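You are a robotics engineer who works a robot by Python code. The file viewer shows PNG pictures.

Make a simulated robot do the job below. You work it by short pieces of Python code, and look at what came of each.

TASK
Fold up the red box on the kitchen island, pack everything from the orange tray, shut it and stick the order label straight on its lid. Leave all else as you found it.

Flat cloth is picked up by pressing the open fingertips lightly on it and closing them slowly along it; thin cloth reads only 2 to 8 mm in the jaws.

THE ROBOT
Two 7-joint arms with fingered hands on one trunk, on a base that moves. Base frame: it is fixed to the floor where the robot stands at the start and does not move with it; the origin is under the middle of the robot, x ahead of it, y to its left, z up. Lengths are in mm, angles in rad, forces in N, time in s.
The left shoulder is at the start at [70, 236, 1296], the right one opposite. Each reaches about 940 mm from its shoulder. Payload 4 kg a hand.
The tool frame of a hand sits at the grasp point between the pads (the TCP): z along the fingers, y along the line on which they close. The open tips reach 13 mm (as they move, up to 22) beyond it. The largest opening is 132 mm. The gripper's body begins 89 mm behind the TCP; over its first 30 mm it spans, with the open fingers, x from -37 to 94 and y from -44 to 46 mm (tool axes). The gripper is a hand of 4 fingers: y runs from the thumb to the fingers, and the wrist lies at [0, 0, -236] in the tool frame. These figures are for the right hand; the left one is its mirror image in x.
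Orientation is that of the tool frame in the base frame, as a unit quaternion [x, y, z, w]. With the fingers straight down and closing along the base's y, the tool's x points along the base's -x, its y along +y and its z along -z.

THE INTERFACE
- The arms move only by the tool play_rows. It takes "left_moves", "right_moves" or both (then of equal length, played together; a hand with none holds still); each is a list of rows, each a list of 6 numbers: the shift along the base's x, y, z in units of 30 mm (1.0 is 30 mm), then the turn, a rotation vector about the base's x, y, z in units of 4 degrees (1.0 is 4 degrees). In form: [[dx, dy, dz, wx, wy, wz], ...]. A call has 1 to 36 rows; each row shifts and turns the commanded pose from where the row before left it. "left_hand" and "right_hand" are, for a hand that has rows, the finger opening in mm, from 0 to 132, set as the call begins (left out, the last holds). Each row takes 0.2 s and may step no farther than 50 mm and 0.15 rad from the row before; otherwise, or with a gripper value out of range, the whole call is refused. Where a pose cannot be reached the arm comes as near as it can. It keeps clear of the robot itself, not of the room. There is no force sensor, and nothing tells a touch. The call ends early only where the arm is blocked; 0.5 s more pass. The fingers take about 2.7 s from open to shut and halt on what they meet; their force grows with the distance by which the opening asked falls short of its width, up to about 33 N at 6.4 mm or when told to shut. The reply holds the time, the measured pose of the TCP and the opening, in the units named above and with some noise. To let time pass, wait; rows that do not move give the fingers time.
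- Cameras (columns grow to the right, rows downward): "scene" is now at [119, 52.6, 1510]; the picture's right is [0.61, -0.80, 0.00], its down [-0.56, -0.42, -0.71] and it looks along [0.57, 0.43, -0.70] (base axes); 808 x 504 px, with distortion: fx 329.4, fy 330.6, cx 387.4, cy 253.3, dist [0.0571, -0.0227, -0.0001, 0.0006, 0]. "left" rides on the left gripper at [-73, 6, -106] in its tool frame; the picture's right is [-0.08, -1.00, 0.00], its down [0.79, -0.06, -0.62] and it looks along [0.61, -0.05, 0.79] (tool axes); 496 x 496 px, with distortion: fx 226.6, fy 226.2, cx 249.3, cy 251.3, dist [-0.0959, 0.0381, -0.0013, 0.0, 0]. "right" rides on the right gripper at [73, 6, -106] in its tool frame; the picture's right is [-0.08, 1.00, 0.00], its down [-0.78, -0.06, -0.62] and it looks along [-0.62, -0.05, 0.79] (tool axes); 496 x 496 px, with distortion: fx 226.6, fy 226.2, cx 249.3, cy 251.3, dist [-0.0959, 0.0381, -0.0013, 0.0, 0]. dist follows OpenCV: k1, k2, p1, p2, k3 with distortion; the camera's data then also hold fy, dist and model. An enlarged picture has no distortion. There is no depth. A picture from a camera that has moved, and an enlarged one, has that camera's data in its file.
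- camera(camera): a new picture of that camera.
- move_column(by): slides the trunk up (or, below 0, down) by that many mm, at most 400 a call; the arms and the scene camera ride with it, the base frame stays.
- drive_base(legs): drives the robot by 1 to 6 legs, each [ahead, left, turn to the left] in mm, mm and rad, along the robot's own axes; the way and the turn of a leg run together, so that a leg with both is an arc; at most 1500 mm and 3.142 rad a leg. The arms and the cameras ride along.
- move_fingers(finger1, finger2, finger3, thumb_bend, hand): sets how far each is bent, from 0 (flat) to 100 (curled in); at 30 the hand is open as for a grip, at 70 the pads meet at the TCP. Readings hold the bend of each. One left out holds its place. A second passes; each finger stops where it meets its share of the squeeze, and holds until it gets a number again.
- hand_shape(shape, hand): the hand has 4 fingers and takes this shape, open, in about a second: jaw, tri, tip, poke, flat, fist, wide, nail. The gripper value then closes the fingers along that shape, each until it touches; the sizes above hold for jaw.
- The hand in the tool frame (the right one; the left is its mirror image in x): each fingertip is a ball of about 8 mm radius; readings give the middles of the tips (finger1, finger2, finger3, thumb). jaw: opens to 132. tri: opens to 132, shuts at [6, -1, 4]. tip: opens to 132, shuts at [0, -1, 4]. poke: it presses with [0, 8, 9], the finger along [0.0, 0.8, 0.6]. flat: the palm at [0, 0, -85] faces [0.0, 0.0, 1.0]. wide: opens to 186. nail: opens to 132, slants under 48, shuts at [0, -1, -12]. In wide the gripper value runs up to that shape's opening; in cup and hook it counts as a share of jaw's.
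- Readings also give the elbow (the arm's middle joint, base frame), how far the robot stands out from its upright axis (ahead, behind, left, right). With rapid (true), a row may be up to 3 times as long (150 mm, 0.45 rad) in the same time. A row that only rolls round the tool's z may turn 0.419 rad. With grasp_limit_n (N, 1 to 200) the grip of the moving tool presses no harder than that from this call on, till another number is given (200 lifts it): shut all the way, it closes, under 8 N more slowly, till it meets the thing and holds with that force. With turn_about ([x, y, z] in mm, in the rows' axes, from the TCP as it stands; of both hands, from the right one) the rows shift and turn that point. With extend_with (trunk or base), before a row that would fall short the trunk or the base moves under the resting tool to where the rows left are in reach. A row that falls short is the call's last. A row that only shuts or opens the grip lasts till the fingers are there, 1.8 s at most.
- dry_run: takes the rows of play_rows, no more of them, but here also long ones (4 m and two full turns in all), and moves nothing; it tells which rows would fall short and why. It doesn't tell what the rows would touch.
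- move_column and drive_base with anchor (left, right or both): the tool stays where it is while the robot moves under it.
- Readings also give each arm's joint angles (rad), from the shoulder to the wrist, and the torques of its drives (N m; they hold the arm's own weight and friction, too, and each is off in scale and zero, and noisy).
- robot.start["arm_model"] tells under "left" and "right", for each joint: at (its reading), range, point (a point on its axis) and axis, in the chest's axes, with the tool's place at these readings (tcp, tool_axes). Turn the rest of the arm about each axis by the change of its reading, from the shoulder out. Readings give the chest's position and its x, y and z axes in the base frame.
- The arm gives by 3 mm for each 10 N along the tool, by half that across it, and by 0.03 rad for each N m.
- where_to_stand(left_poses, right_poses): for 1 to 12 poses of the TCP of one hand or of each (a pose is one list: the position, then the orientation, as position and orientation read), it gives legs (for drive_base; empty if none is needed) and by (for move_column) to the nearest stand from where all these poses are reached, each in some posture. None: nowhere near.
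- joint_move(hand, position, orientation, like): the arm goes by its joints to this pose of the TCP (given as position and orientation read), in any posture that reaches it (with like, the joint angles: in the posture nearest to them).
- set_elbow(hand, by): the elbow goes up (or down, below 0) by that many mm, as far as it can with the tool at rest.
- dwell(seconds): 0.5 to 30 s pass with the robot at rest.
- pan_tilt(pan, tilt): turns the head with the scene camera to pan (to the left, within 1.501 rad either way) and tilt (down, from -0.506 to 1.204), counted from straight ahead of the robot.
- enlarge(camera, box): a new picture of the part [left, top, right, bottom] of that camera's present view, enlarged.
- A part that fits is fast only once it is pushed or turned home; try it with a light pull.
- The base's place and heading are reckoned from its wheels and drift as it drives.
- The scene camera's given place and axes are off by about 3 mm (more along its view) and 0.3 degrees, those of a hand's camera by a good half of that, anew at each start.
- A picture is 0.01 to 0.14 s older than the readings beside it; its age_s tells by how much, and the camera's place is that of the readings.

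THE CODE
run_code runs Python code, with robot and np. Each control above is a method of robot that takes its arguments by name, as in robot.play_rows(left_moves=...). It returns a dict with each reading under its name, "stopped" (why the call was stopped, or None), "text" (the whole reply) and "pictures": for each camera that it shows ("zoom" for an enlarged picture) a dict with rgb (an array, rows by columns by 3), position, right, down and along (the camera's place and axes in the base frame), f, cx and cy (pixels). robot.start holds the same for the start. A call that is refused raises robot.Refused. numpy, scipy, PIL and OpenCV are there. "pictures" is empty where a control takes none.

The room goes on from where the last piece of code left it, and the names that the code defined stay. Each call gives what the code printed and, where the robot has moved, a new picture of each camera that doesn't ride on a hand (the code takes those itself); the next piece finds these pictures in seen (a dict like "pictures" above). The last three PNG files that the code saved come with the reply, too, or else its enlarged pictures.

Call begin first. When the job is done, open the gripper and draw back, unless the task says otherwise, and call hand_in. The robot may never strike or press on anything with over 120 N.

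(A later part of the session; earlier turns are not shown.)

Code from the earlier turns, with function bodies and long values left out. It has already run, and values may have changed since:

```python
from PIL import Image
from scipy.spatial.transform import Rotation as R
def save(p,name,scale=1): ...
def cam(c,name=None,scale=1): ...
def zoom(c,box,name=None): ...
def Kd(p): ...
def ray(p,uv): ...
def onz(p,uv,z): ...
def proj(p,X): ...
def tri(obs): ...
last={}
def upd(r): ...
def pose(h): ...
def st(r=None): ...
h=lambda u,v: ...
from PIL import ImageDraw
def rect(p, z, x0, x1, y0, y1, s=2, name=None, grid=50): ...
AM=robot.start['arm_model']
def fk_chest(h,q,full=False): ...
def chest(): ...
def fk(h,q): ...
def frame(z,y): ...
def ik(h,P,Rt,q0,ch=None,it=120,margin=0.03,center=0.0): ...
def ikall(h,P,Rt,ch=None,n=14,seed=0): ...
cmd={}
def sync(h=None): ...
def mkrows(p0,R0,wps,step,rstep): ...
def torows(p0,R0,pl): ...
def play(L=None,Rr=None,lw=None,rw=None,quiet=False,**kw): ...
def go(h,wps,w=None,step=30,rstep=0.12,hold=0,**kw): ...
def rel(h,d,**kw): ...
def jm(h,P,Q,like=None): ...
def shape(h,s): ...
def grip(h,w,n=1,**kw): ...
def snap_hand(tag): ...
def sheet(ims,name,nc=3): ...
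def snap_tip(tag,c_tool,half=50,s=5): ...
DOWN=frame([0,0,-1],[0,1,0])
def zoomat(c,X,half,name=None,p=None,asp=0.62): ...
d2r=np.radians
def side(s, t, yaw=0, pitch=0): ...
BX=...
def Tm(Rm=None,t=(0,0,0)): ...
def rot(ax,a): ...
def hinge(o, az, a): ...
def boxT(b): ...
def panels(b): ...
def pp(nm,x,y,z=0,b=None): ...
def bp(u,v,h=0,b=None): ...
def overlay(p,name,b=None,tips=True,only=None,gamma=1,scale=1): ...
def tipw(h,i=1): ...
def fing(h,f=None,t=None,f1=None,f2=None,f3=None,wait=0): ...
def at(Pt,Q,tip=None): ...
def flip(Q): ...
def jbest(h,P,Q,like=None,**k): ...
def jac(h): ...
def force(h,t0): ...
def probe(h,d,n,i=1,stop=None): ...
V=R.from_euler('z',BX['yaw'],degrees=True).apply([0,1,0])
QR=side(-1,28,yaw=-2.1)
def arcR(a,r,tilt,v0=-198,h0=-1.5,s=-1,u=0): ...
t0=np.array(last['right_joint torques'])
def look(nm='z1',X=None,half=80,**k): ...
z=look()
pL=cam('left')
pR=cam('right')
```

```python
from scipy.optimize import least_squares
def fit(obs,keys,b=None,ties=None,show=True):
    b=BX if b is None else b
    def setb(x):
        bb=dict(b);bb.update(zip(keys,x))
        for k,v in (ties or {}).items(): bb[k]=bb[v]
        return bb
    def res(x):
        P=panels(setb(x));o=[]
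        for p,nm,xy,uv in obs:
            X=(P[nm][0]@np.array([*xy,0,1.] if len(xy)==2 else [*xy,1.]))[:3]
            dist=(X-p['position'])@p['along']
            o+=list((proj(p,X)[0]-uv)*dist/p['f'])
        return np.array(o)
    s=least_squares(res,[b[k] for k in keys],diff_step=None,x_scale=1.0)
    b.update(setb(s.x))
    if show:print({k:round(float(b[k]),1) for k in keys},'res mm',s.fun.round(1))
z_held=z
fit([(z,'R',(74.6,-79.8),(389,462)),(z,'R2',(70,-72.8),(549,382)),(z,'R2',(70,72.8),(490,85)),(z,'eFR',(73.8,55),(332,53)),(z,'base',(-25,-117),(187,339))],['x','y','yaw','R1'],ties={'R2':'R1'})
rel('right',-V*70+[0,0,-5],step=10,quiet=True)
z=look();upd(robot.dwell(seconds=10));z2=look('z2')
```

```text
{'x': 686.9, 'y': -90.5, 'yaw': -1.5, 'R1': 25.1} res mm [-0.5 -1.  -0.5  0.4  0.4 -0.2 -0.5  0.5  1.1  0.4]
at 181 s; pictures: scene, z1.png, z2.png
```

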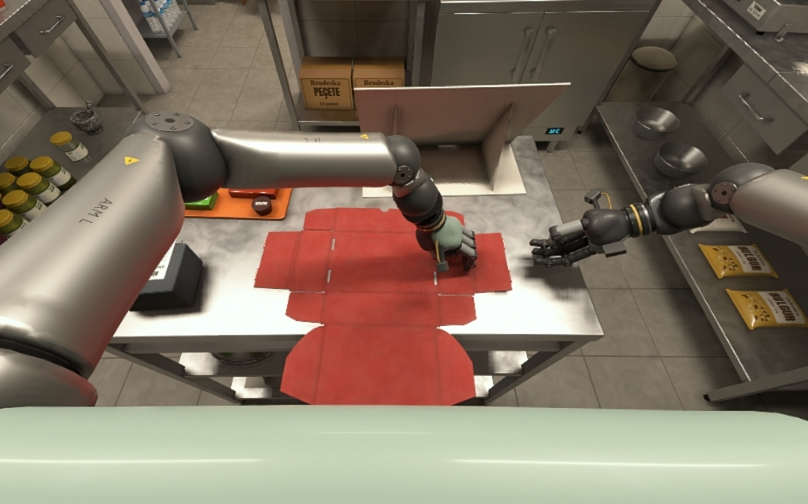

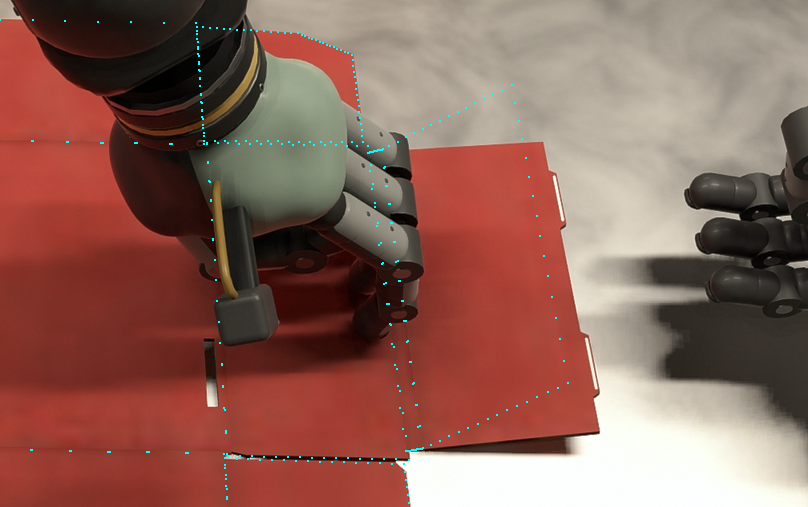

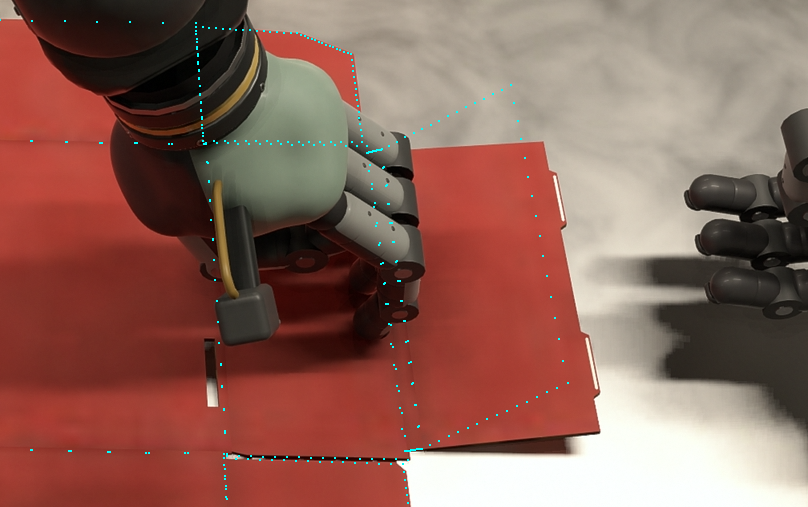

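```python
fit([(z,'R2',(70,-72.8),(599,432)),(z,'R2',(70,72.8),(542,142))],['R1'],ties={'R2':'R1'})
QL=flip(side(1,42,yaw=BX['yaw']))
rel('left',(0,0,20),quiet=True)
go('left',[at(bp(0,-148,20),QL),at(bp(0,-148,3.5),QL)],step=10)
QR=side(-1,35,yaw=BX['yaw'])
go('right',[at(bp(0,-300,25),QR),at(bp(0,-290,7),QR)],step=15,quiet=True)
go('right',[at(bp(0,-268,7),QR)],step=5)
z=look()
```

```text
{'R1': 5.9} res mm [ 0.4 -0.   0.3  0.1]
t=183.2 stopped=None
 left p=[684.5, -216.7, 860.9] y=[-0.02 -0.75  0.66] z=[-0.01 -0.66 -0.75] w=33.2 fingers
 right p=[678.0, -403.5, 935.4] y=[-0.01 -0.52 -0.85] z=[ 0.03  0.85 -0.52] w=32.4 fingers
   left err [ 0.9 -0.1  7.1] [ 0.5 -0.4 -0.1] q [ 1.26  0.37 -1.77  1.53 -0.6   0.07  1.05]
t=186.4 stopped=None
 left p=[683.6, -219.0, 863.3] y=[-0.03 -0.75  0.66] z=[-0.01 -0.66 -0.75] w=27.4 fingers
 right p=[679.6, -341.4, 889.4] y=[-0.02 -0.82 -0.58] z=[ 0.02  0.58 -0.82] w=32.7 fingers
   right err [-0.7 -0.6  0.7] [ 0.2  0.  -0.1] q [ 1.39  1.1  -1.79  1.71 -0.84  0.36 -2.48]
at 186 s; pictures: scene, z1.png
```

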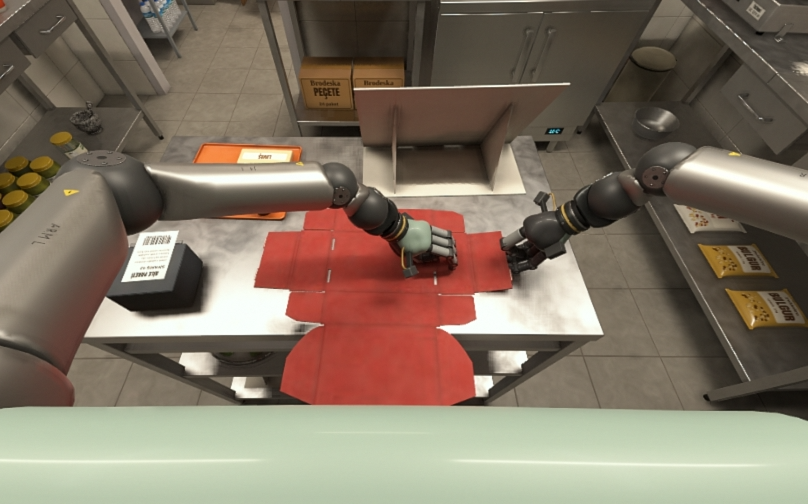

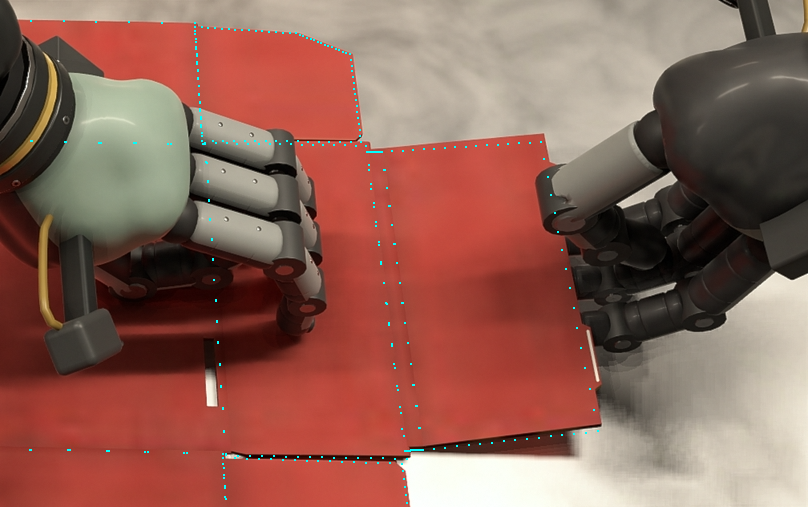

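```python
QL=flip(side(1,32,yaw=BX['yaw']))
go('left',[at(bp(0,-148,12),QL),at(bp(0,-148,3),QL)],step=6)
def push_pt(nm,r,b,y=0,off=-11.0): return pp(nm,r,y,off,b)
def fold_inner(a,tilt,r=56):
    b=dict(BX,R1=a/2,R2=a/2);return at(push_pt('R2',r,b),side(-1,tilt,yaw=BX['yaw']))
t0=np.array(last['right_joint torques'])
for a,t in[(30,40),(60,52),(90,58),(115,58)]:
    go('right',[fold_inner(a-12,t-3),fold_inner(a,t)],step=6,quiet=True)
    print(a,(pose('right')[0]-cmd['right'][0]).round(1),force('right',t0).round(1),tipw('left').round(1))
BX['R1']=BX['R2']=57
z_held=look('z0')
go('right',[fold_inner(90,58),fold_inner(60,52),fold_inner(30,40)],step=10,quiet=True)
z=look()
```

```text
t=187.9 stopped=None
 left p=[683.5, -215.4, 862.1] y=[-0.02 -0.84  0.54] z=[-0.01 -0.54 -0.84] w=41.0 fingers
 right p=[680.0, -341.1, 889.4] y=[-0.02 -0.82 -0.57] z=[ 0.02  0.57 -0.82] w=33.1 fingers
   left err [-0.1 -0.8  4.8] [-0.6 -0.1  0.2] q [ 1.35  0.28 -1.8   1.52 -0.74  0.02  1.16]
30 [-0.4  1.   0.4] [ 0.3  0.4 -0.6] [ 682.8 -237.9  869.7]
60 [ 0.1 -0.3  1.3] [ 2.7  0.4 -4.2] [ 682.5 -239.9  871.6]
90 [-0.3  0.9 -0.3] [ 4.4  2.9 -4.8] [ 682.3 -239.6  869.7]
115 [-1.3 -0.2  0.5] [ 3.8  3.  -2.8] [ 682.3 -239.5  869.7]
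at 198 s; pictures: scene, z0.png, z1.png
```

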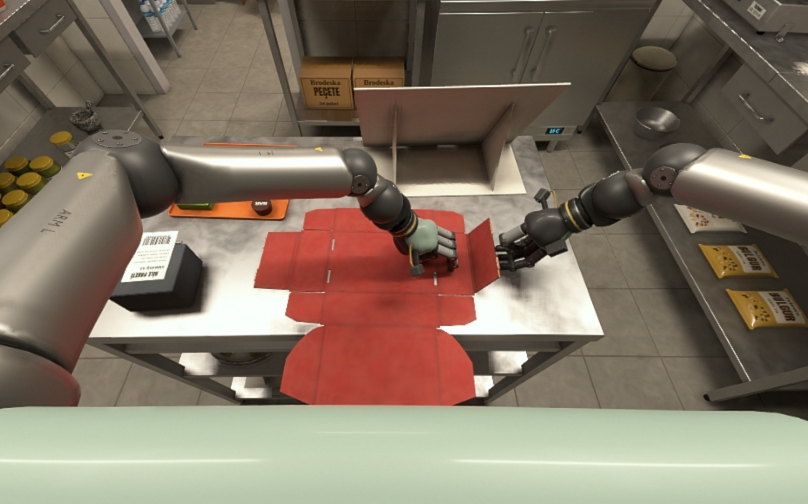

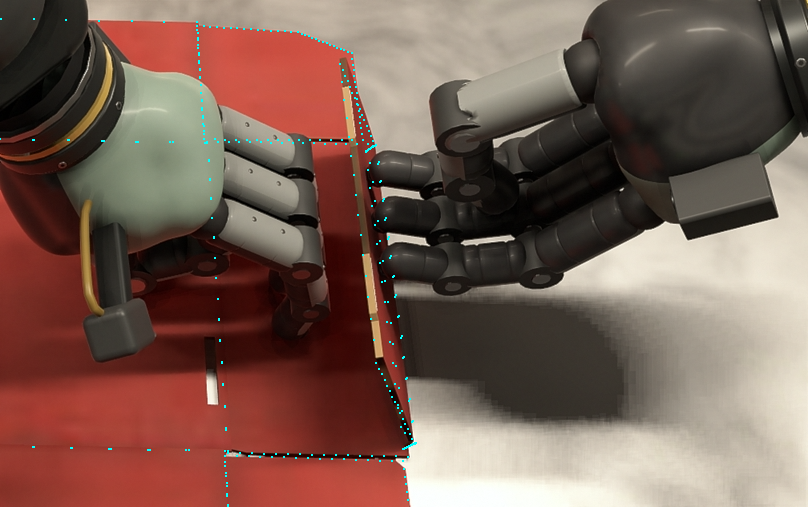

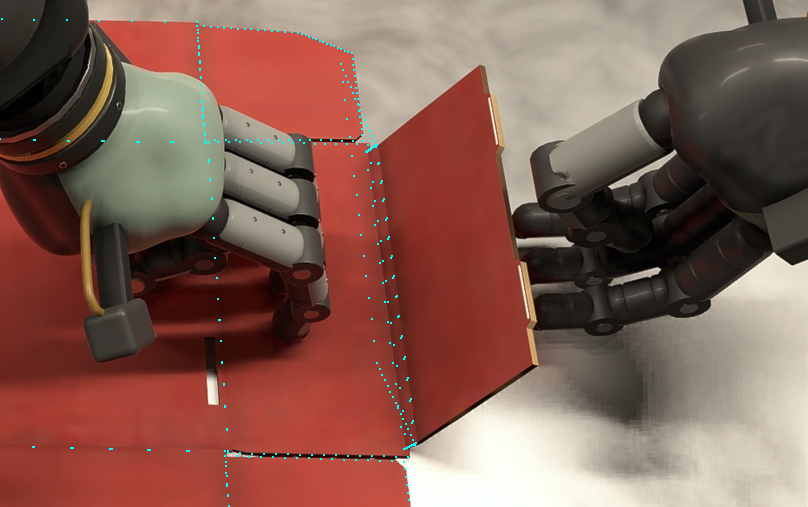

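```python
fit([(z,'R2',(70,-72.8),(533,365)),(z,'R2',(70,72.8),(480,66))],['R1'],ties={'R2':'R1'})
upd(robot.dwell(seconds=20));z=look()
```

```text
{'R1': 32.7} res mm [-0.2  0.9 -0.4  1. ]
at 218 s; pictures: scene, z1.png
```

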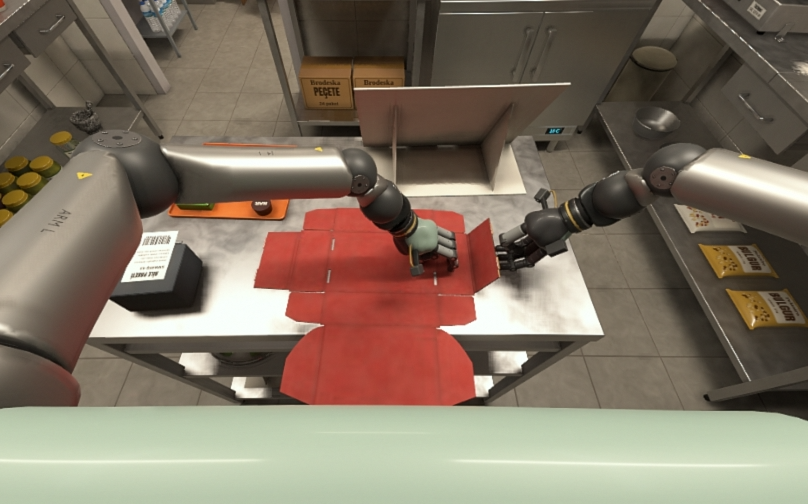

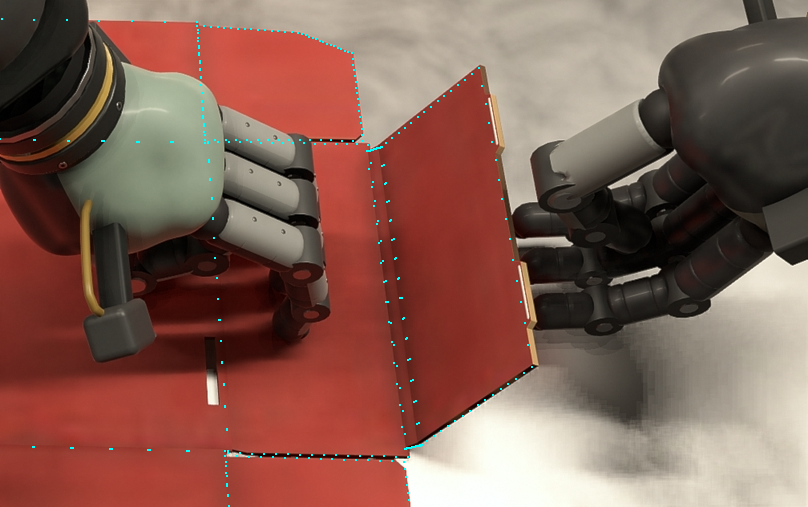

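```python
FB=[0,30,52,64,70,80,90,100]
FP=np.array([[65.6,-58,87.4,-31.3,103,-13],[56.1,-49.6,67.3,-17.1,74,5],[53.2,-47.8,47.8,-13,38,4.6],[43.5,-43.5,31.2,-11.3,18,5.3],[38,-42,23,-11,8.3,5],[31,-41,11,-16,-7.7,-7.7],[26,-41,3,-21,-17.7,-26],[22,-41,-6,-26,-21,-44]])
TP=np.array([[-70,-61,-95,-36,-103,-16],[-60,-49.4,-73.8,-17.5,-76,4],[-60.6,-50.6,-48,-18,-39,2.3],[-51,-45,-32.4,-16.4,-19.6,2.9],[-45,-43,-24,-16,-10,4],[-37,-41,-11,-19,7,-7.4],[-33,-40,-3,-26,17,-22],[-29,-39,3,-33,25,-38]])
def seg(a,b,r,n,nm): return [(np.array(a,float)+(np.array(b,float)-np.array(a,float))*t,r,nm) for t in np.linspace(0,1,n)]
def handS(h,bend):
    m=1 if h=='right' else -1;S=[]
    for i,x in enumerate((23,0,-23,0)):
        T=TP if i==3 else FP;v=[np.interp(bend[i],FB,T[:,k]) for k in range(6)];x*=m
        nm=['f1','f2','f3','th'][i];e=1 if i==3 else 0
        M=(x,-30,-86) if i==3 else (x,26,-88.5)
        S+=seg(M,(x,v[0],v[1]),9.7+e,6,nm+'p')+seg((x,v[0],v[1]),(x,v[2],v[3]),8.7+e,5,nm+'m')[1:]+seg((x,v[2],v[3]),(x,v[4],v[5]),8+e*.5,4,nm+'d')[1:-1]+[(np.array([x,v[4],v[5]]),8+e*.5,nm+'tip')]
    for y in(-14,12):
        for x in(-8,8):S.append((np.array([x,y,-117.]),33,'palm'))
    S+=seg((0,0,-150),(0,0,-175),31,2,'wrist')+seg((0,0,-195),(0,0,-236),42,3,'wrist')
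    S+=seg((m*77,6,-110),(m*82,6,-118),17,2,'cam')+seg((m*70,6,-125),(m*40,6,-150),11,3,'cam')+seg((-m*50,-5,-122),(-m*50,-5,-152),13,3,'plate')
    return S
def worldS(h,P,Q,bend=None,q=None):
    S=handS(h,last[h+'_bend'] if bend is None else bend)
    C=P+Q.apply(np.array([s[0] for s in S]));r=[s[1] for s in S];n=[s[2] for s in S]
    if q is not None:
        c,Cc=chest();pts=c+fk_chest(h,q,True)[2]@Cc.T
        A=seg(pts[5],pts[4],44,3,'wr5')+seg(pts[4],pts[3],48,9,'fore')+seg(pts[3],pts[1],60,7,'upper')
        C=np.vstack([C,[a[0] for a in A]]);r+=[a[1] for a in A];n+=[a[2] for a in A]
    return C,np.array(r),n
def dpoly(C,T,poly,th=3):
    L=(C-T[:3,3])@T[:3,:3];xy=L[:,:2];pl=np.array(poly,float)
    dmin=np.full(len(C),1e9);sg=[]
    for i in range(len(pl)):
        a,b=pl[i],pl[(i+1)%len(pl)];e=b-a;t=np.clip((xy-a)@e/(e@e),0,1)
        dmin=np.minimum(dmin,np.linalg.norm(xy-a-t[:,None]*e,axis=1));sg.append(e[0]*(xy[:,1]-a[1])-e[1]*(xy[:,0]-a[0]))
    sg=np.array(sg);ins=(sg>=0).all(0)|(sg<=0).all(0);dmin[ins]=0
    dz=np.maximum(np.abs(L[:,2]+th/2)-th/2,0)
    return np.hypot(dmin,dz)
def dbox(C,lo,hi): return np.linalg.norm(np.maximum(np.maximum(np.array(lo)-C,C-np.array(hi)),0),axis=1)
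def planeT(o,ex,ey):
    ex=np.array(ex,float);ex/=np.linalg.norm(ex);ey=np.array(ey,float);ey-=ex*(ex@ey);ey/=np.linalg.norm(ey);return Tm(np.stack([ex,ey,np.cross(ex,ey)],1),o)
OB={'table':([519,-520,820],[1110,517,860]),'printer':([570,295,860],[716,425,939]),'tray':([805,145,860],[1085,435,892]),'ebase':([877,-460,860],[1080,-36,864])}
OP={'easel':(planeT((1075,-460,864),(-155,0,258),(0,1,0)),[(0,0),(302,0),(302,424),(0,424)]),
    'gus1':(planeT((884,-121,864),(1,0,0),(0,0,1)),[(0,0),(190,0),(70,200)]),'gus2':(planeT((890,-372,864),(1,0,0),(0,0,1)),[(0,0),(190,0),(70,200)])}
def clear(h,P,Q,b=None,bend=None,q=None,other=None,thr=15):
    C,r,n=worldS(h,P,Q,bend,q);out=[]
    def add(nm,d):
        d=d-r;i=d.argmin()
        if d[i]<thr:out.append((round(float(d[i]),1),nm,n[i]))
        if n[i].endswith('tip') and d[i]<thr:
            m=np.array([not(x.endswith('tip') or x.endswith('d')) for x in n]);j=np.where(m)[0][d[m].argmin()]
            if d[j]<thr*0.6:out.append((round(float(d[j]),1),nm,n[j]))
    for nm,(T,poly) in {**panels(b or BX),**OP}.items(): add(nm,dpoly(C,T,poly))
    for nm,(lo,hi) in OB.items(): add(nm,dbox(C,lo,hi))
    if other is not None:
        C2,r2,n2=other;D=np.linalg.norm(C[:,None]-C2[None],axis=2)-r2[None];j=(D-r[:,None]).min(0).argmin();add('other:'+n2[j],D.min(1))
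    return ' '.join('%s/%s:%.0f'%(a,c,d) for d,a,c in sorted(out))
def nowS(h): return worldS(h,*pose(h),q=last[h+'_joint angles'])
def check(h,wps,bs=None,q0=None,bend=None,other=None,thr=15):
    q=np.array(last[h+'_joint angles'] if q0 is None else q0);rg=np.array(AM[h]['range']);qs=[]
    for i,(P,Q) in enumerate(wps):
        q,ep,er=ik(h,P,Q,q);qs.append(q)
        print(i,P.round(),'ik%.0f/%.2f'%(ep,er),q.round(2),'m%.2f'%np.minimum(q-rg[:,0],rg[:,1]-q).min(),'|',clear(h,P,Q,bs[i] if bs else None,bend,q,other,thr))
    return qs
def drawS(p,name,hs=('left','right')):
    im=Image.fromarray(p['rgb']);d=ImageDraw.Draw(im)
    for h in hs:
        C,r,n=nowS(h);dist=(C-p['position'])@p['along'];uv=proj(p,C)
        for (u,v),rr,dd in zip(uv,r,dist):
            if dd>100:k=rr*p['f']/dd;d.ellipse([u-k,v-k,u+k,v+k],outline=(255,255,0))
    im.save(name+'.png')
drawS(zoomat('scene',bp(0,-200,100),170),'z1')
F3R=np.array([-23,25,5.])
def fwd(el,yaw=0): return R.from_euler('z',yaw+BX['yaw'],degrees=True)*R.from_euler('y',-(90+el),degrees=True)*DOWN
W=[];bs=[]
for a,r_,el in[(-8,115,25),(0,115,25),(15,105,15),(30,90,5),(45,70,-5),(60,60,-15),(90,58,-30),(125,58,-45)]:
    b=dict(BX,B=a);W.append(at(pp('B',r_,0,-11,b),fwd(el,20),F3R));bs.append(dict(BX,B=max(a,0)))
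for o in ikall('right',*W[0])[:6]:print(o)
o=ikall('right',*W[0])[0]
qs=check('right',W,bs,q0=o[1])
```

```text
(np.float64(0.44927691643887663), array([-0.353,  0.048, -0.823,  1.1  ,  0.893,  1.164, -1.145]), array([ 148.394, -330.385,  967.816]))
(np.float64(0.44530732516972144), array([-0.422,  0.044, -0.672,  1.189,  0.516,  1.203, -1.429]), array([ 128.504, -332.437,  974.408]))
(np.float64(0.43484013855537307), array([-0.448,  0.033, -0.599,  1.214,  0.331,  1.213, -1.565]), array([ 121.55 , -330.629,  977.084]))
(np.float64(0.3638368777134343), array([-0.484, -0.038, -0.343,  1.214, -0.325,  1.213, -2.037]), array([ 113.557, -313.127,  981.217]))
(np.float64(0.325757937556946), array([-0.473, -0.076, -0.241,  1.176, -0.587,  1.197, -2.229]), array([ 118.358, -303.035,  980.176]))
(np.float64(0.29618727427025293), array([-0.288,  0.033, -0.938,  0.995,  1.17 ,  1.112, -0.925]), array([ 167.779, -323.029,  962.842]))
0 [ 508. -108.  813.] ik0/0.00 [-0.35  0.05 -0.82  1.1   0.89  1.16 -1.15] m0.45 | table/f2tip:7
1 [ 506. -108.  829.] ik0/0.00 [-0.37  0.1  -0.88  1.19  0.91  1.1  -1.17] m0.50 | lid/f3tip:-0 table/f1tip:4 lid/f3m:6
2 [ 513. -109.  856.] ik0/0.00 [-0.37  0.3  -1.06  1.54  0.92  0.71 -1.32] m0.55 | table/f1tip:-4 lid/f3tip:-0 lid/f3m:8
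3 [ 530. -111.  875.] ik0/0.00 [-0.37  0.41 -1.11  1.79  0.87  0.4  -1.45] m0.60 | table/f1d:-8 lid/f3tip:-0 B/f3tip:11
4 [ 553. -113.  882.] ik0/0.00 [-0.35  0.45 -1.09  1.96  0.82  0.1  -1.54] m0.55 | table/f1m:-8 B/f3tip:-0 lid/f3tip:1
5 [ 567. -115.  888.] ik0/0.00 [-0.34  0.45 -1.06  2.1   0.8  -0.19 -1.63] m0.41 | table/f1tip:-3 B/f3tip:-0 table/f1m:0 lid/f3tip:7
6 [ 591. -117.  902.] ik0/0.00 [-0.27  0.36 -0.99  2.25  0.84 -0.67 -1.81] m0.26 | B/f3tip:-0 lid/f3tip:9 table/f1tip:12
7 [ 623. -119.  902.] ik0/0.00 [-0.1   0.16 -0.92  2.23  1.1  -1.11 -2.16] m0.29 | B/f3tip:-0 lid/f3tip:9 base/f1tip:12 table/f1tip:14
at 218 s; pictures: z1.png
```

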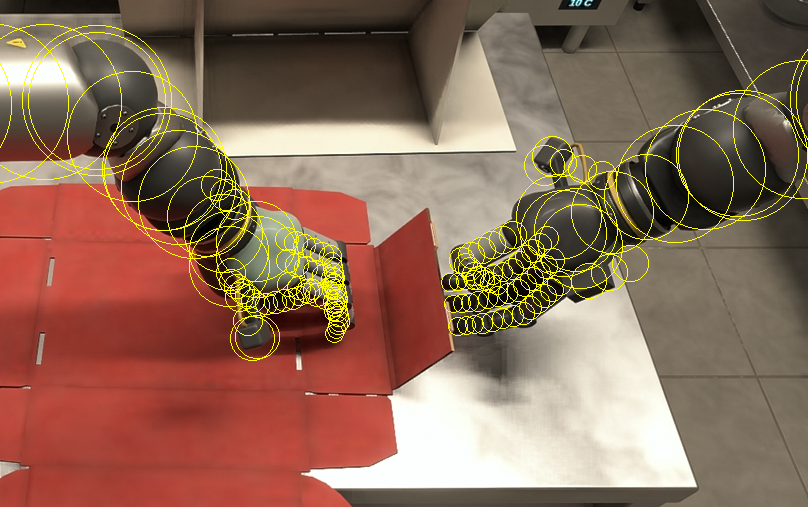

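```python
for yw,u,v in[(-30,50,70),(-45,55,70),(-45,65,80),(-20,65,85)]:
    Q=flip(side(1,32,yaw=yw));w=at(bp(u,v,8),Q);o=ikall('left',*w)
    print(yw,u,v);check('left',[w,w],[dict(BX,B=110),dict(BX,B=128,lid=5)],q0=o[0][1],thr=25) if o else print('none')
W=[];bs=[]
for a,r_,el in[(-10,135,25),(0,135,25),(15,135,15),(30,130,5),(45,112,-5),(60,88,-15),(75,68,-22),(90,60,-30),(110,60,-38),(125,60,-45)]:
    b=dict(BX,B=a);W.append(at(pp('B',r_,0,-11,b),fwd(el,20),F3R));bs.append(dict(BX,B=max(a,0)))
qs=check('right',W,bs,q0=[-0.422,0.044,-0.672,1.189,0.516,1.203,-1.429])
```

```text
-30 50 70
0 [751.  -1. 862.] ik0/0.00 [ 1.52  0.39 -2.1   1.11 -0.86  0.73  0.35] m0.46 | base/f1tip:-0 table/f1tip:3 F/f3tip:4 eFL/thp:6 L/thp:6 base/thp:9 F/thp:9 table/thp:9
1 [751.  -1. 862.] ik0/0.00 [ 1.52  0.39 -2.1   1.11 -0.86  0.73  0.35] m0.46 | dL/cam:-9 base/f1tip:-0 table/f1tip:3 F/f3tip:4 eFL/thp:6 L/thp:6 base/thp:9 F/thp:9 table/thp:9 lid/palm:23
-45 55 70
0 [761.  -5. 862.] ik0/0.00 [ 1.54  0.16 -2.33  0.84 -0.87  1.01  0.11] m0.24 | base/f1tip:-0 F/f3tip:3 table/f1tip:3 F/thp:6 eFL/thp:6 table/thp:9 L/thm:17
1 [761.  -5. 862.] ik0/0.00 [ 1.54  0.16 -2.33  0.84 -0.87  1.01  0.11] m0.24 | base/f1tip:-0 F/f3tip:3 table/f1tip:3 F/thp:6 eFL/thp:6 table/thp:9 dL/cam:15 L/thm:17
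-45 65 80
0 [771.   5. 862.] ik0/0.00 [ 1.42  0.02 -2.3   0.45 -1.21  1.11 -0.27] m0.25 | F/f3tip:-0 base/f1tip:-0 table/f1tip:3 eFL/thp:6 F/thp:9 table/thp:9 L/f1tip:18
1 [771.   5. 862.] ik0/0.00 [ 1.42  0.02 -2.3   0.45 -1.21  1.11 -0.27] m0.25 | F/f3tip:-0 base/f1tip:-0 table/f1tip:3 eFL/thp:6 F/thp:9 table/thp:9 L/f1tip:18
-20 65 85
0 [762.  15. 862.] ik0/0.00 [ 1.49  0.48 -2.03  1.17 -0.83  0.64  0.48] m0.53 | F/f3tip:-0 base/f1tip:-0 table/f1tip:3 eFL/thp:6 L/thp:8 table/thp:9
1 [762.  15. 862.] ik0/0.00 [ 1.49  0.48 -2.03  1.17 -0.83  0.64  0.48] m0.53 | dL/cam:-5 F/f3tip:-0 base/f1tip:-0 table/f1tip:3 eFL/thp:6 L/thp:8 table/thp:9
0 [ 490. -107.  806.] ik0/0.00 [-0.44  0.03 -0.66  1.15  0.52  1.25 -1.43] m0.43 | 
1 [ 486. -107.  829.] ik0/0.00 [-0.48  0.08 -0.71  1.28  0.54  1.18 -1.45] m0.48 | lid/f3tip:-0 lid/f3m:6
2 [ 484. -108.  864.] ik0/0.00 [-0.58  0.24 -0.82  1.63  0.58  0.83 -1.54] m0.57 | lid/f3tip:-0 lid/f3m:8
3 [ 496. -110.  895.] ik0/0.00 [-0.64  0.33 -0.86  1.91  0.57  0.5  -1.64] m0.52 | lid/f3tip:-0
4 [ 523. -112.  912.] ik0/0.00 [-0.63  0.35 -0.85  2.1   0.56  0.17 -1.73] m0.41 | lid/f3tip:-0
5 [ 553. -114.  912.] ik0/0.00 [-0.59  0.31 -0.82  2.2   0.56 -0.15 -1.79] m0.31 | lid/f3tip:-0 B/f3tip:9
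6 [ 577. -116.  906.] ik0/0.00 [-0.53  0.26 -0.79  2.23  0.56 -0.38 -1.82] m0.28 | B/f3tip:-0 lid/f3tip:1 table/f1tip:14
7 [ 591. -117.  904.] ik0/0.00 [-0.47  0.18 -0.76  2.27  0.6  -0.63 -1.92] m0.25 | B/f3tip:-0 lid/f3tip:7 table/f1tip:14
8 [ 610. -118.  906.] ik0/0.00 [-0.39  0.06 -0.73  2.27  0.71 -0.87 -2.1 ] m0.24 | B/f3tip:-0 lid/f3tip:7
9 [ 624. -119.  904.] ik0/0.00 [-0.28 -0.06 -0.73  2.23  0.98 -1.04 -2.38] m0.28 | B/f3tip:-0 lid/f3tip:7 base/f1tip:13
at 218 s; pictures: none, as the robot has not moved
```

```python
rel('right',(0,-60,30),quiet=True);rel('right',(-60,-20,130),quiet=True)
QL=flip(side(1,30,yaw=-42))
rel('left',(0,0,40),quiet=True)
go('left',[at(bp(50,76,40),QL),at(bp(50,76,12),QL)],step=25);go('left',at(bp(50,76,3),QL),step=5)
P1=np.array([520,-430,1060.]);Q1=fwd(0,20)
q1=ik('right',P1,Q1,[-0.3,0.5,-0.8,2.0,0.5,0.2,-1.6])[0];print(q1)
jm('right',P1,Q1,like=q1)
ap=[(np.array([440,-420,950.]),Q1),(np.array([440,-400,790.]),fwd(20,20)),(np.array([460,-250,790.]),fwd(25,20)),W[0]]
check('right',ap)
```

```text
t=223.7 stopped=None
 left p=[755.6, 4.1, 868.4] y=[-0.58 -0.65  0.5 ] z=[-0.33 -0.37 -0.87] w=41.7 fingers
 right p=[620.4, -408.4, 1061.5] y=[-0.02 -0.76 -0.64] z=[ 0.02  0.64 -0.76] w=32.3 fingers
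   left err [0.6 2.  1.3] [ 0.2 -0.   0. ] q [ 1.56  0.27 -2.21  1.   -0.92  0.84  0.14]
t=224.5 stopped=None
 left p=[755.5, 3.2, 862.7] y=[-0.58 -0.65  0.5 ] z=[-0.33 -0.38 -0.86] w=41.4 fingers
 right p=[619.9, -408.5, 1061.6] y=[-0.02 -0.76 -0.64] z=[ 0.02  0.64 -0.76] w=32.3 fingers
   left err [0.5 1.1 4.6] [-0.1  0.   0.3] q [ 1.54  0.26 -2.22  0.97 -0.91  0.85  0.14]
[-1.122  1.589 -0.569  2.4    1.436  0.301 -0.861]
t=229.5 stopped=None
 left p=[755.1, 1.1, 862.5] y=[-0.58 -0.64  0.51] z=[-0.34 -0.38 -0.86] w=39.7 fingers
 right p=[520.5, -430.5, 1060.8] y=[-0.32  0.95 -0.  ] z=[ 0.95  0.32 -0.  ] w=32.3 fingers
  err [ 0.5 -0.5  0.8] q [-0.4   1.66 -1.32  2.43  1.46  0.32 -0.82] elbow [255.2, -684.2, 1301.7]
0 [ 440. -420.  950.] ik0/0.00 [-0.73  1.3  -1.09  2.1   1.42  0.5  -0.84] m0.04 | 
1 [ 440. -400.  790.] ik0/0.00 [-0.48  0.3  -0.41  0.93  1.42  1.39 -0.17] m0.04 | 
2 [ 460. -250.  790.] ik0/0.00 [-0.39  0.1  -0.62  0.88  1.42  1.37 -0.41] m0.04 | 
3 [ 490. -107.  806.] ik0/0.00 [-0.26 -0.04 -0.97  0.81  1.43  1.13 -0.68] m0.04 |
at 230 s; pictures: scene
```

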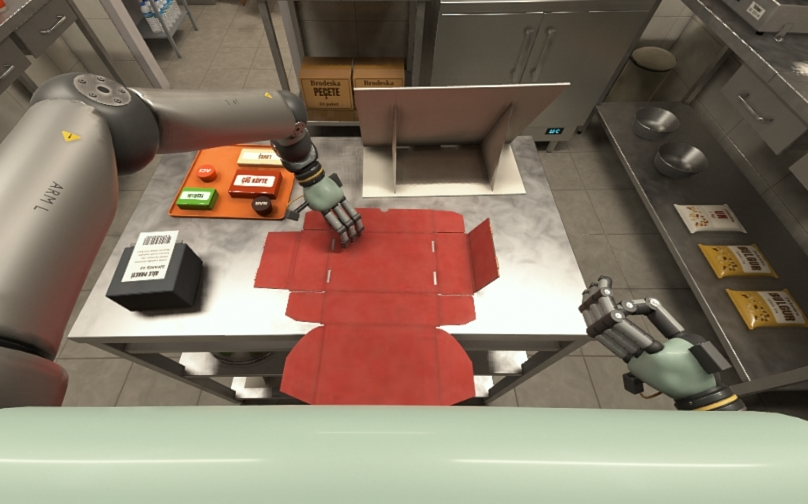

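```python
go('right',[(np.array([470,-425,980.]),Q1),(np.array([450,-400,880.]),fwd(5,20))],step=30)
r=upd(robot.set_elbow(hand='right',by=-150));print(r['stopped'],last['right_joint angles'],last['right_elbow'])
go('right',[(np.array([445,-380,800.]),fwd(18,20)),(np.array([460,-250,795.]),fwd(25,20)),W[0]],step=30)
z=zoomat('scene',bp(-100,0),170);overlay(z,'z1')
```

```text
t=231.6 stopped=None
 left p=[755.1, 1.1, 862.6] y=[-0.58 -0.64  0.51] z=[-0.34 -0.38 -0.86] w=39.7 fingers
 right p=[451.1, -401.5, 879.9] y=[-0.32  0.95  0.  ] z=[0.94 0.32 0.09] w=32.3 fingers
   right err [ 1.1 -1.5 -0.1] [ 0.2 -0.1  0.1] q [-0.71  0.98 -0.88  1.79  1.24  0.65 -0.78]
None [-0.923, 0.01, 0.546, 1.854, -0.831, 0.777, -1.646] [-13.8, -356.9, 1068.7]
t=237.6 stopped=None
 left p=[756.5, 5.0, 863.9] y=[-0.58 -0.64  0.51] z=[-0.33 -0.38 -0.86] w=41.5 fingers
 right p=[486.6, -105.8, 804.9] y=[-0.32  0.95  0.  ] z=[0.86 0.29 0.43] w=32.4 fingers
   right err [-2.9  1.3 -1.1] [ 0.1 -0.2  0. ] q [-0.48 -0.06 -0.27  1.13 -0.61  1.26 -2.27]
at 238 s; pictures: scene, z1.png
```

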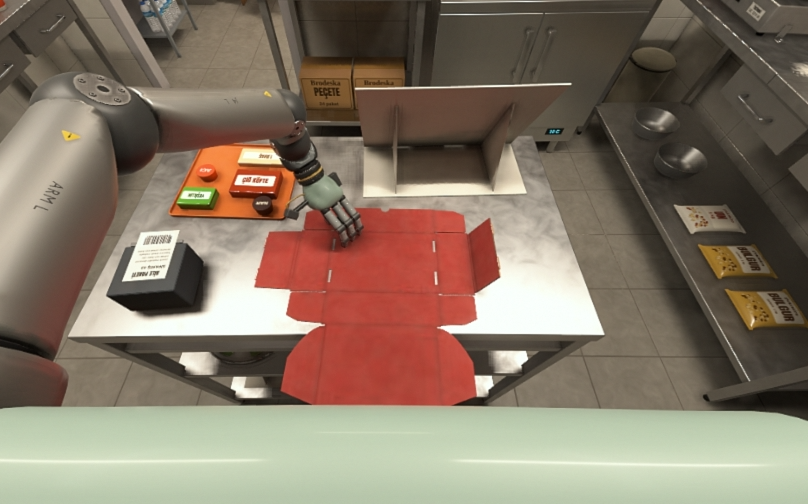

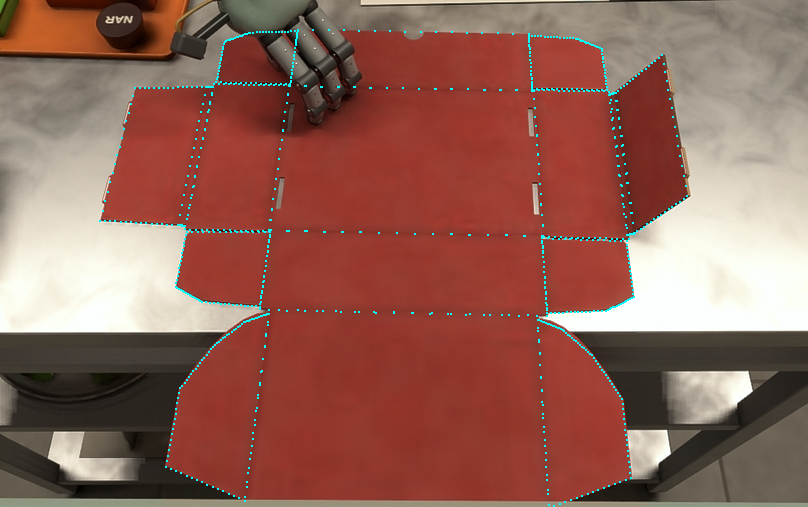

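```python
go('right',W[1:6],step=10)
BX['B']=60
z=zoomat('scene',bp(-50,0,50),190);overlay(z,'z1');pL=cam('left');overlay(pL,'l1',scale=2)
```

```text
t=242.8 stopped=None
 left p=[757.0, 4.6, 863.5] y=[-0.58 -0.64  0.5 ] z=[-0.33 -0.38 -0.86] w=39.5 fingers
 right p=[551.9, -112.5, 912.5] y=[-0.32  0.95  0.  ] z=[ 0.92  0.31 -0.26] w=32.1 fingers
   right err [-1.5  1.7  0.2] [ 0.1 -0.2  0.3] q [-0.75  0.14 -0.61  2.22  0.28 -0.12 -1.86]
at 243 s; pictures: scene, z1.png, l1.png
```

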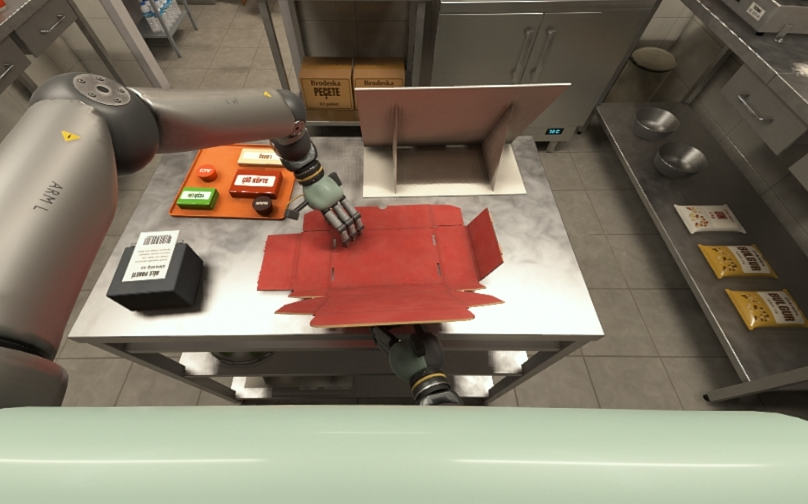

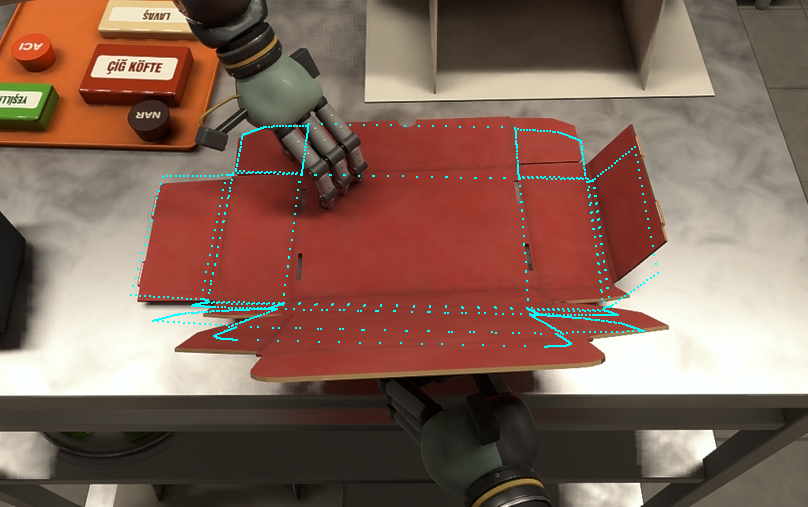

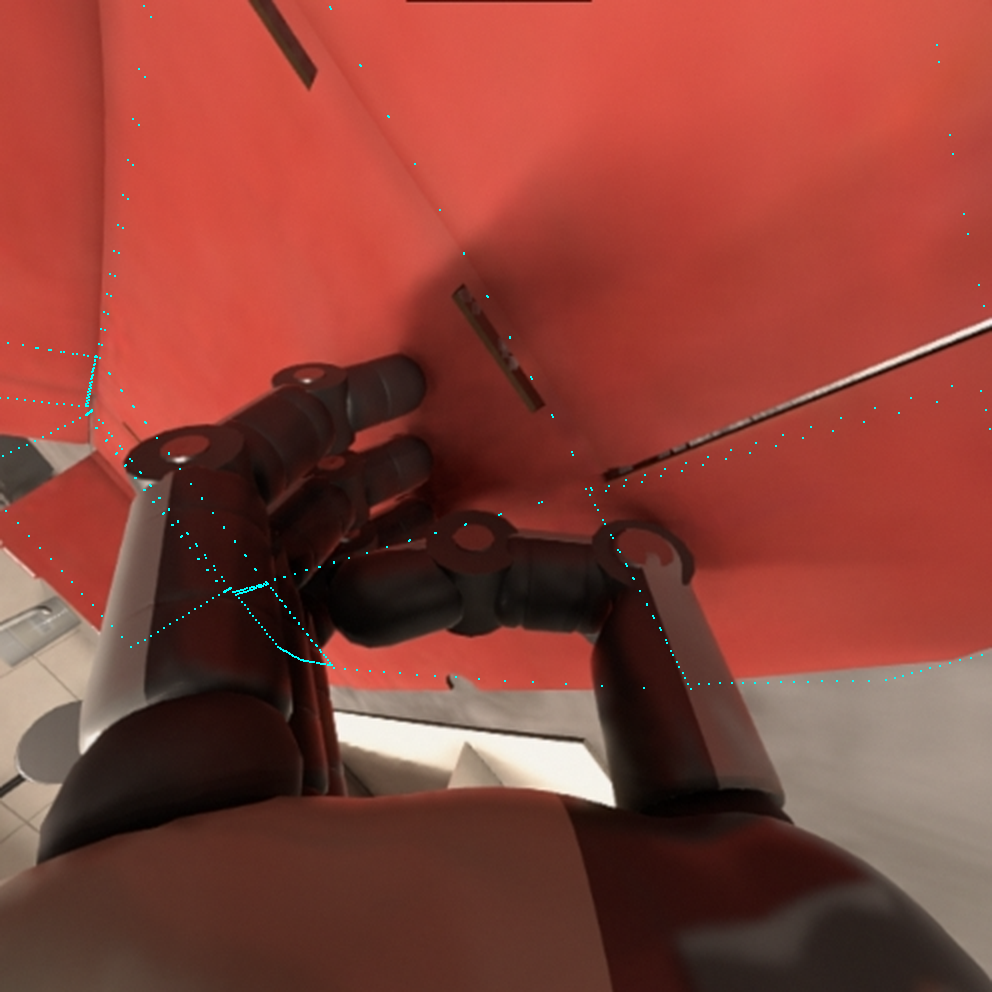

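```python
BX['pitch']=0;BX['roll']=0
obs=[(z,'L2',(70,72.8),(137,300)),(z,'L2',(70,-72.8),(161,183)),(z,'F',(72.8,-119.7),(509,117)),(z,'R2',(70,72.8),(632,125)),(z,'R2',(70,-72.8),(666,242)),(z,'base',(-41.5,117),(299,267)),(z,'base',(-41.5,-117),(528,256)),(z,'base',(41.5,-117),(518,192)),
 (z,'dL',(62.5,124),(176,348)),(z,'dR',(62.5,-124),(668,325)),(z,'eBR',(73.8,-55),(627,294))]
print([ (n,proj(z,pp(n,*xy))[0].round()) for _,n,xy,_ in obs])
fit(obs,['x','y','z','yaw','pitch','B','lid'])
overlay(z,'z1');print(last['left_fingertips'],last['left_bend'],[tipw('left',i).round(1) for i in range(4)],tipw('right',2))
```

```text
[('L2', array([131., 295.])), ('L2', array([163., 177.])), ('F', array([515., 128.])), ('R2', array([635., 147.])), ('R2', array([658., 273.])), ('base', array([291., 271.])), ('base', array([522., 275.])), ('base', array([518., 207.])), ('dL', array([153., 321.])), ('dR', array([644., 331.])), ('eBR', array([618., 315.]))]
{'x': 696.7, 'y': -95.6, 'z': 867.3, 'yaw': 2.5, 'pitch': 2.3, 'B': 51.8, 'lid': 0.5} res mm [ 0.3  0.4 -0.2 -0.1  0.1 -0.2 -1.8 -0.4 -1.1  0.2 -0.5 -0.6  1.4  0.8  1.  -0.2 -0.4 -0.4 -0.9  0.5  2.  -0.1]
[[-23.3, 28.7, 3.2], [-0.4, 26.5, 4.3], [23.1, 26.5, 4.7], [-0.5, 23.0, -46.4]] [58.0, 59.0, 59.0, 100.0] [array([722. ,   0.4, 875. ]), array([740. , -13.8, 873.2]), array([757.4, -29.6, 873. ]), array([758.7,   7.9, 915.2])] [552.944 -86.819 933.455]
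at 243 s; pictures: z1.png
```

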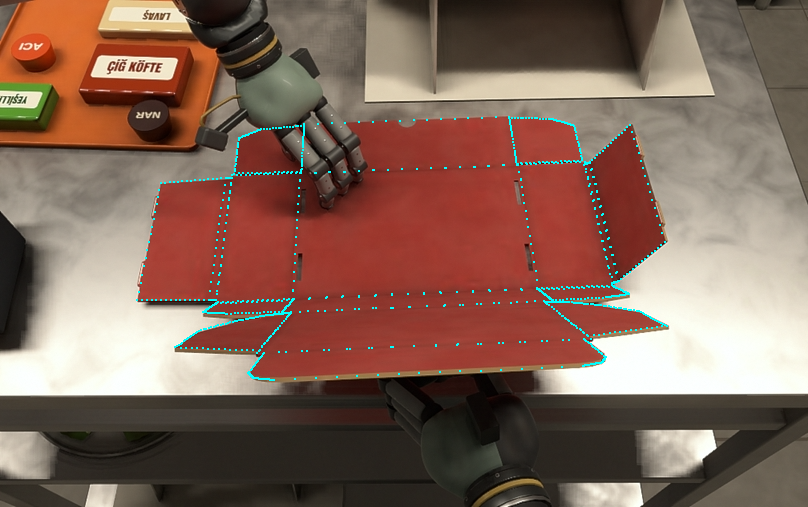

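```python
go('right',[W[4],W[3],W[2]],step=12,quiet=True)
z=zoomat('scene',bp(-50,0,50),190);BX.update(pitch=0,z=863.3,B=28);overlay(z,'z1');print([tipw('left',i).round(1) for i in range(4)])
```

```text
[array([721.5,  -0.9, 872.1]), array([739.8, -14.2, 872.3]), array([755.7, -32.4, 873. ]), array([757.2,   4.9, 915.3])]
at 246 s; pictures: scene, z1.png
```

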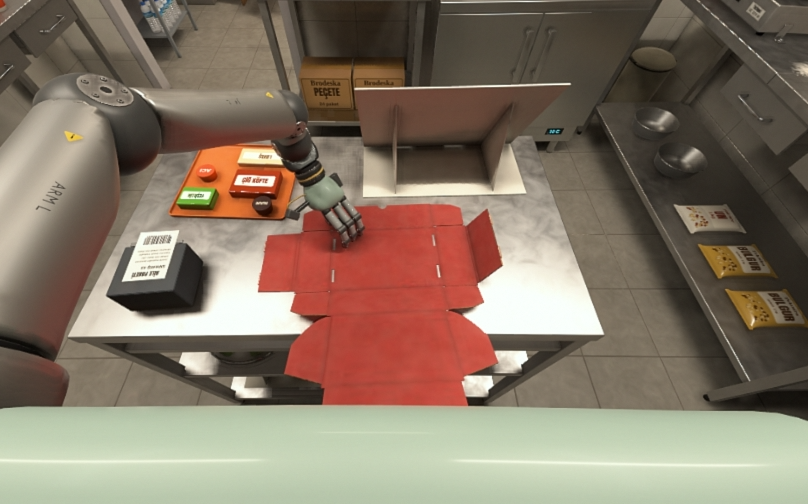

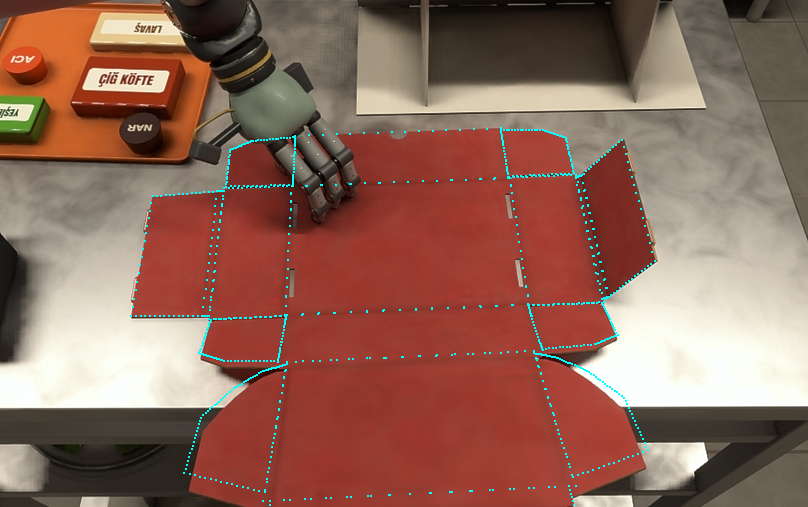

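```python
fit([(z,'dL',(62.5,124),(190,490)),(z,'dR',(62.5,-124),(645,466))],['B'])
rel('left',(0,0,-2.5),quiet=True)
def wB(a,r_,el,v=74): return at(pp('B',r_,-v,-11,dict(BX,B=a)),fwd(el,20),F3R)
A=[(12,135,15),(30,130,5),(45,112,-5),(60,88,-15),(75,68,-22),(90,60,-30),(110,60,-38),(125,60,-45)]
W=[wB(*a) for a in A]
qs=check('right',W,[dict(BX,B=max(a[0],21)) for a in A],other=nowS('left'))
go('right',W[0],step=20,quiet=True)
go('right',W[1:6],step=8)
BX['B']=90
z=zoomat('scene',bp(-50,0,50),190);overlay(z,'z1');print([tipw('left',i).round(1) for i in range(4)],last['right_fingertips'])
```

```text
{'B': 22.7} res mm [-0.8 -0.6 -0.6  0.7]
0 [491. -54. 857.] ik0/0.00 [-0.59  0.1  -0.69  1.57  0.23  0.84 -1.76] m0.50 | 
1 [504. -55. 895.] ik0/0.00 [-0.69  0.15 -0.71  1.87  0.25  0.49 -1.82] m0.46 | lid/f3tip:0 table/f1tip:14
2 [532. -55. 912.] ik0/0.00 [-0.7   0.13 -0.71  2.04  0.27  0.15 -1.87] m0.45 | lid/f3tip:0
3 [562. -55. 912.] ik0/0.00 [-0.66  0.06 -0.7   2.13  0.29 -0.17 -1.93] m0.38 | lid/f3tip:-0 B/f3tip:9
4 [585. -55. 906.] ik0/0.00 [-0.6  -0.01 -0.68  2.15  0.33 -0.38 -1.98] m0.36 | B/f3tip:-0 lid/f3tip:2 table/f1tip:14
5 [600. -55. 904.] ik0/0.00 [-0.55 -0.1  -0.67  2.17  0.41 -0.61 -2.1 ] m0.30 | B/f3tip:-0 lid/f3tip:7 table/f1tip:14
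6 [619. -55. 906.] ik0/0.00 [-0.46 -0.24 -0.67  2.17  0.6  -0.82 -2.32] m0.17 | B/f3tip:-0 lid/f3tip:7
7 [632. -55. 904.] ik0/0.00 [-0.35 -0.35 -0.67  2.11  0.89 -0.95 -2.59] m0.05 | B/f3tip:-0 lid/f3tip:7 base/f1tip:13
t=252.5 stopped=None
 left p=[756.1, 2.9, 864.9] y=[-0.57 -0.64  0.51] z=[-0.34 -0.38 -0.86] w=42.4 fingers
 right p=[597.9, -55.1, 903.9] y=[-0.39  0.92  0.  ] z=[ 0.8   0.34 -0.49] w=32.4 fingers
   right err [-2.1 -0.4 -0.5] [ 0.3 -0.3  0.4] q [-0.56 -0.09 -0.67  2.19  0.4  -0.6  -2.09]
[array([722.6,   0.8, 871.4]), array([740.2, -14.6, 871. ]), array([757.6, -29.8, 873. ]), array([758.4,   6.6, 915.9])] [[23.4, 24.4, 4.6], [-0.4, 25.4, 6.2], [-23.4, 34.0, 7.2], [-0.1, 27.3, -36.2]]
at 253 s; pictures: scene, z1.png
```

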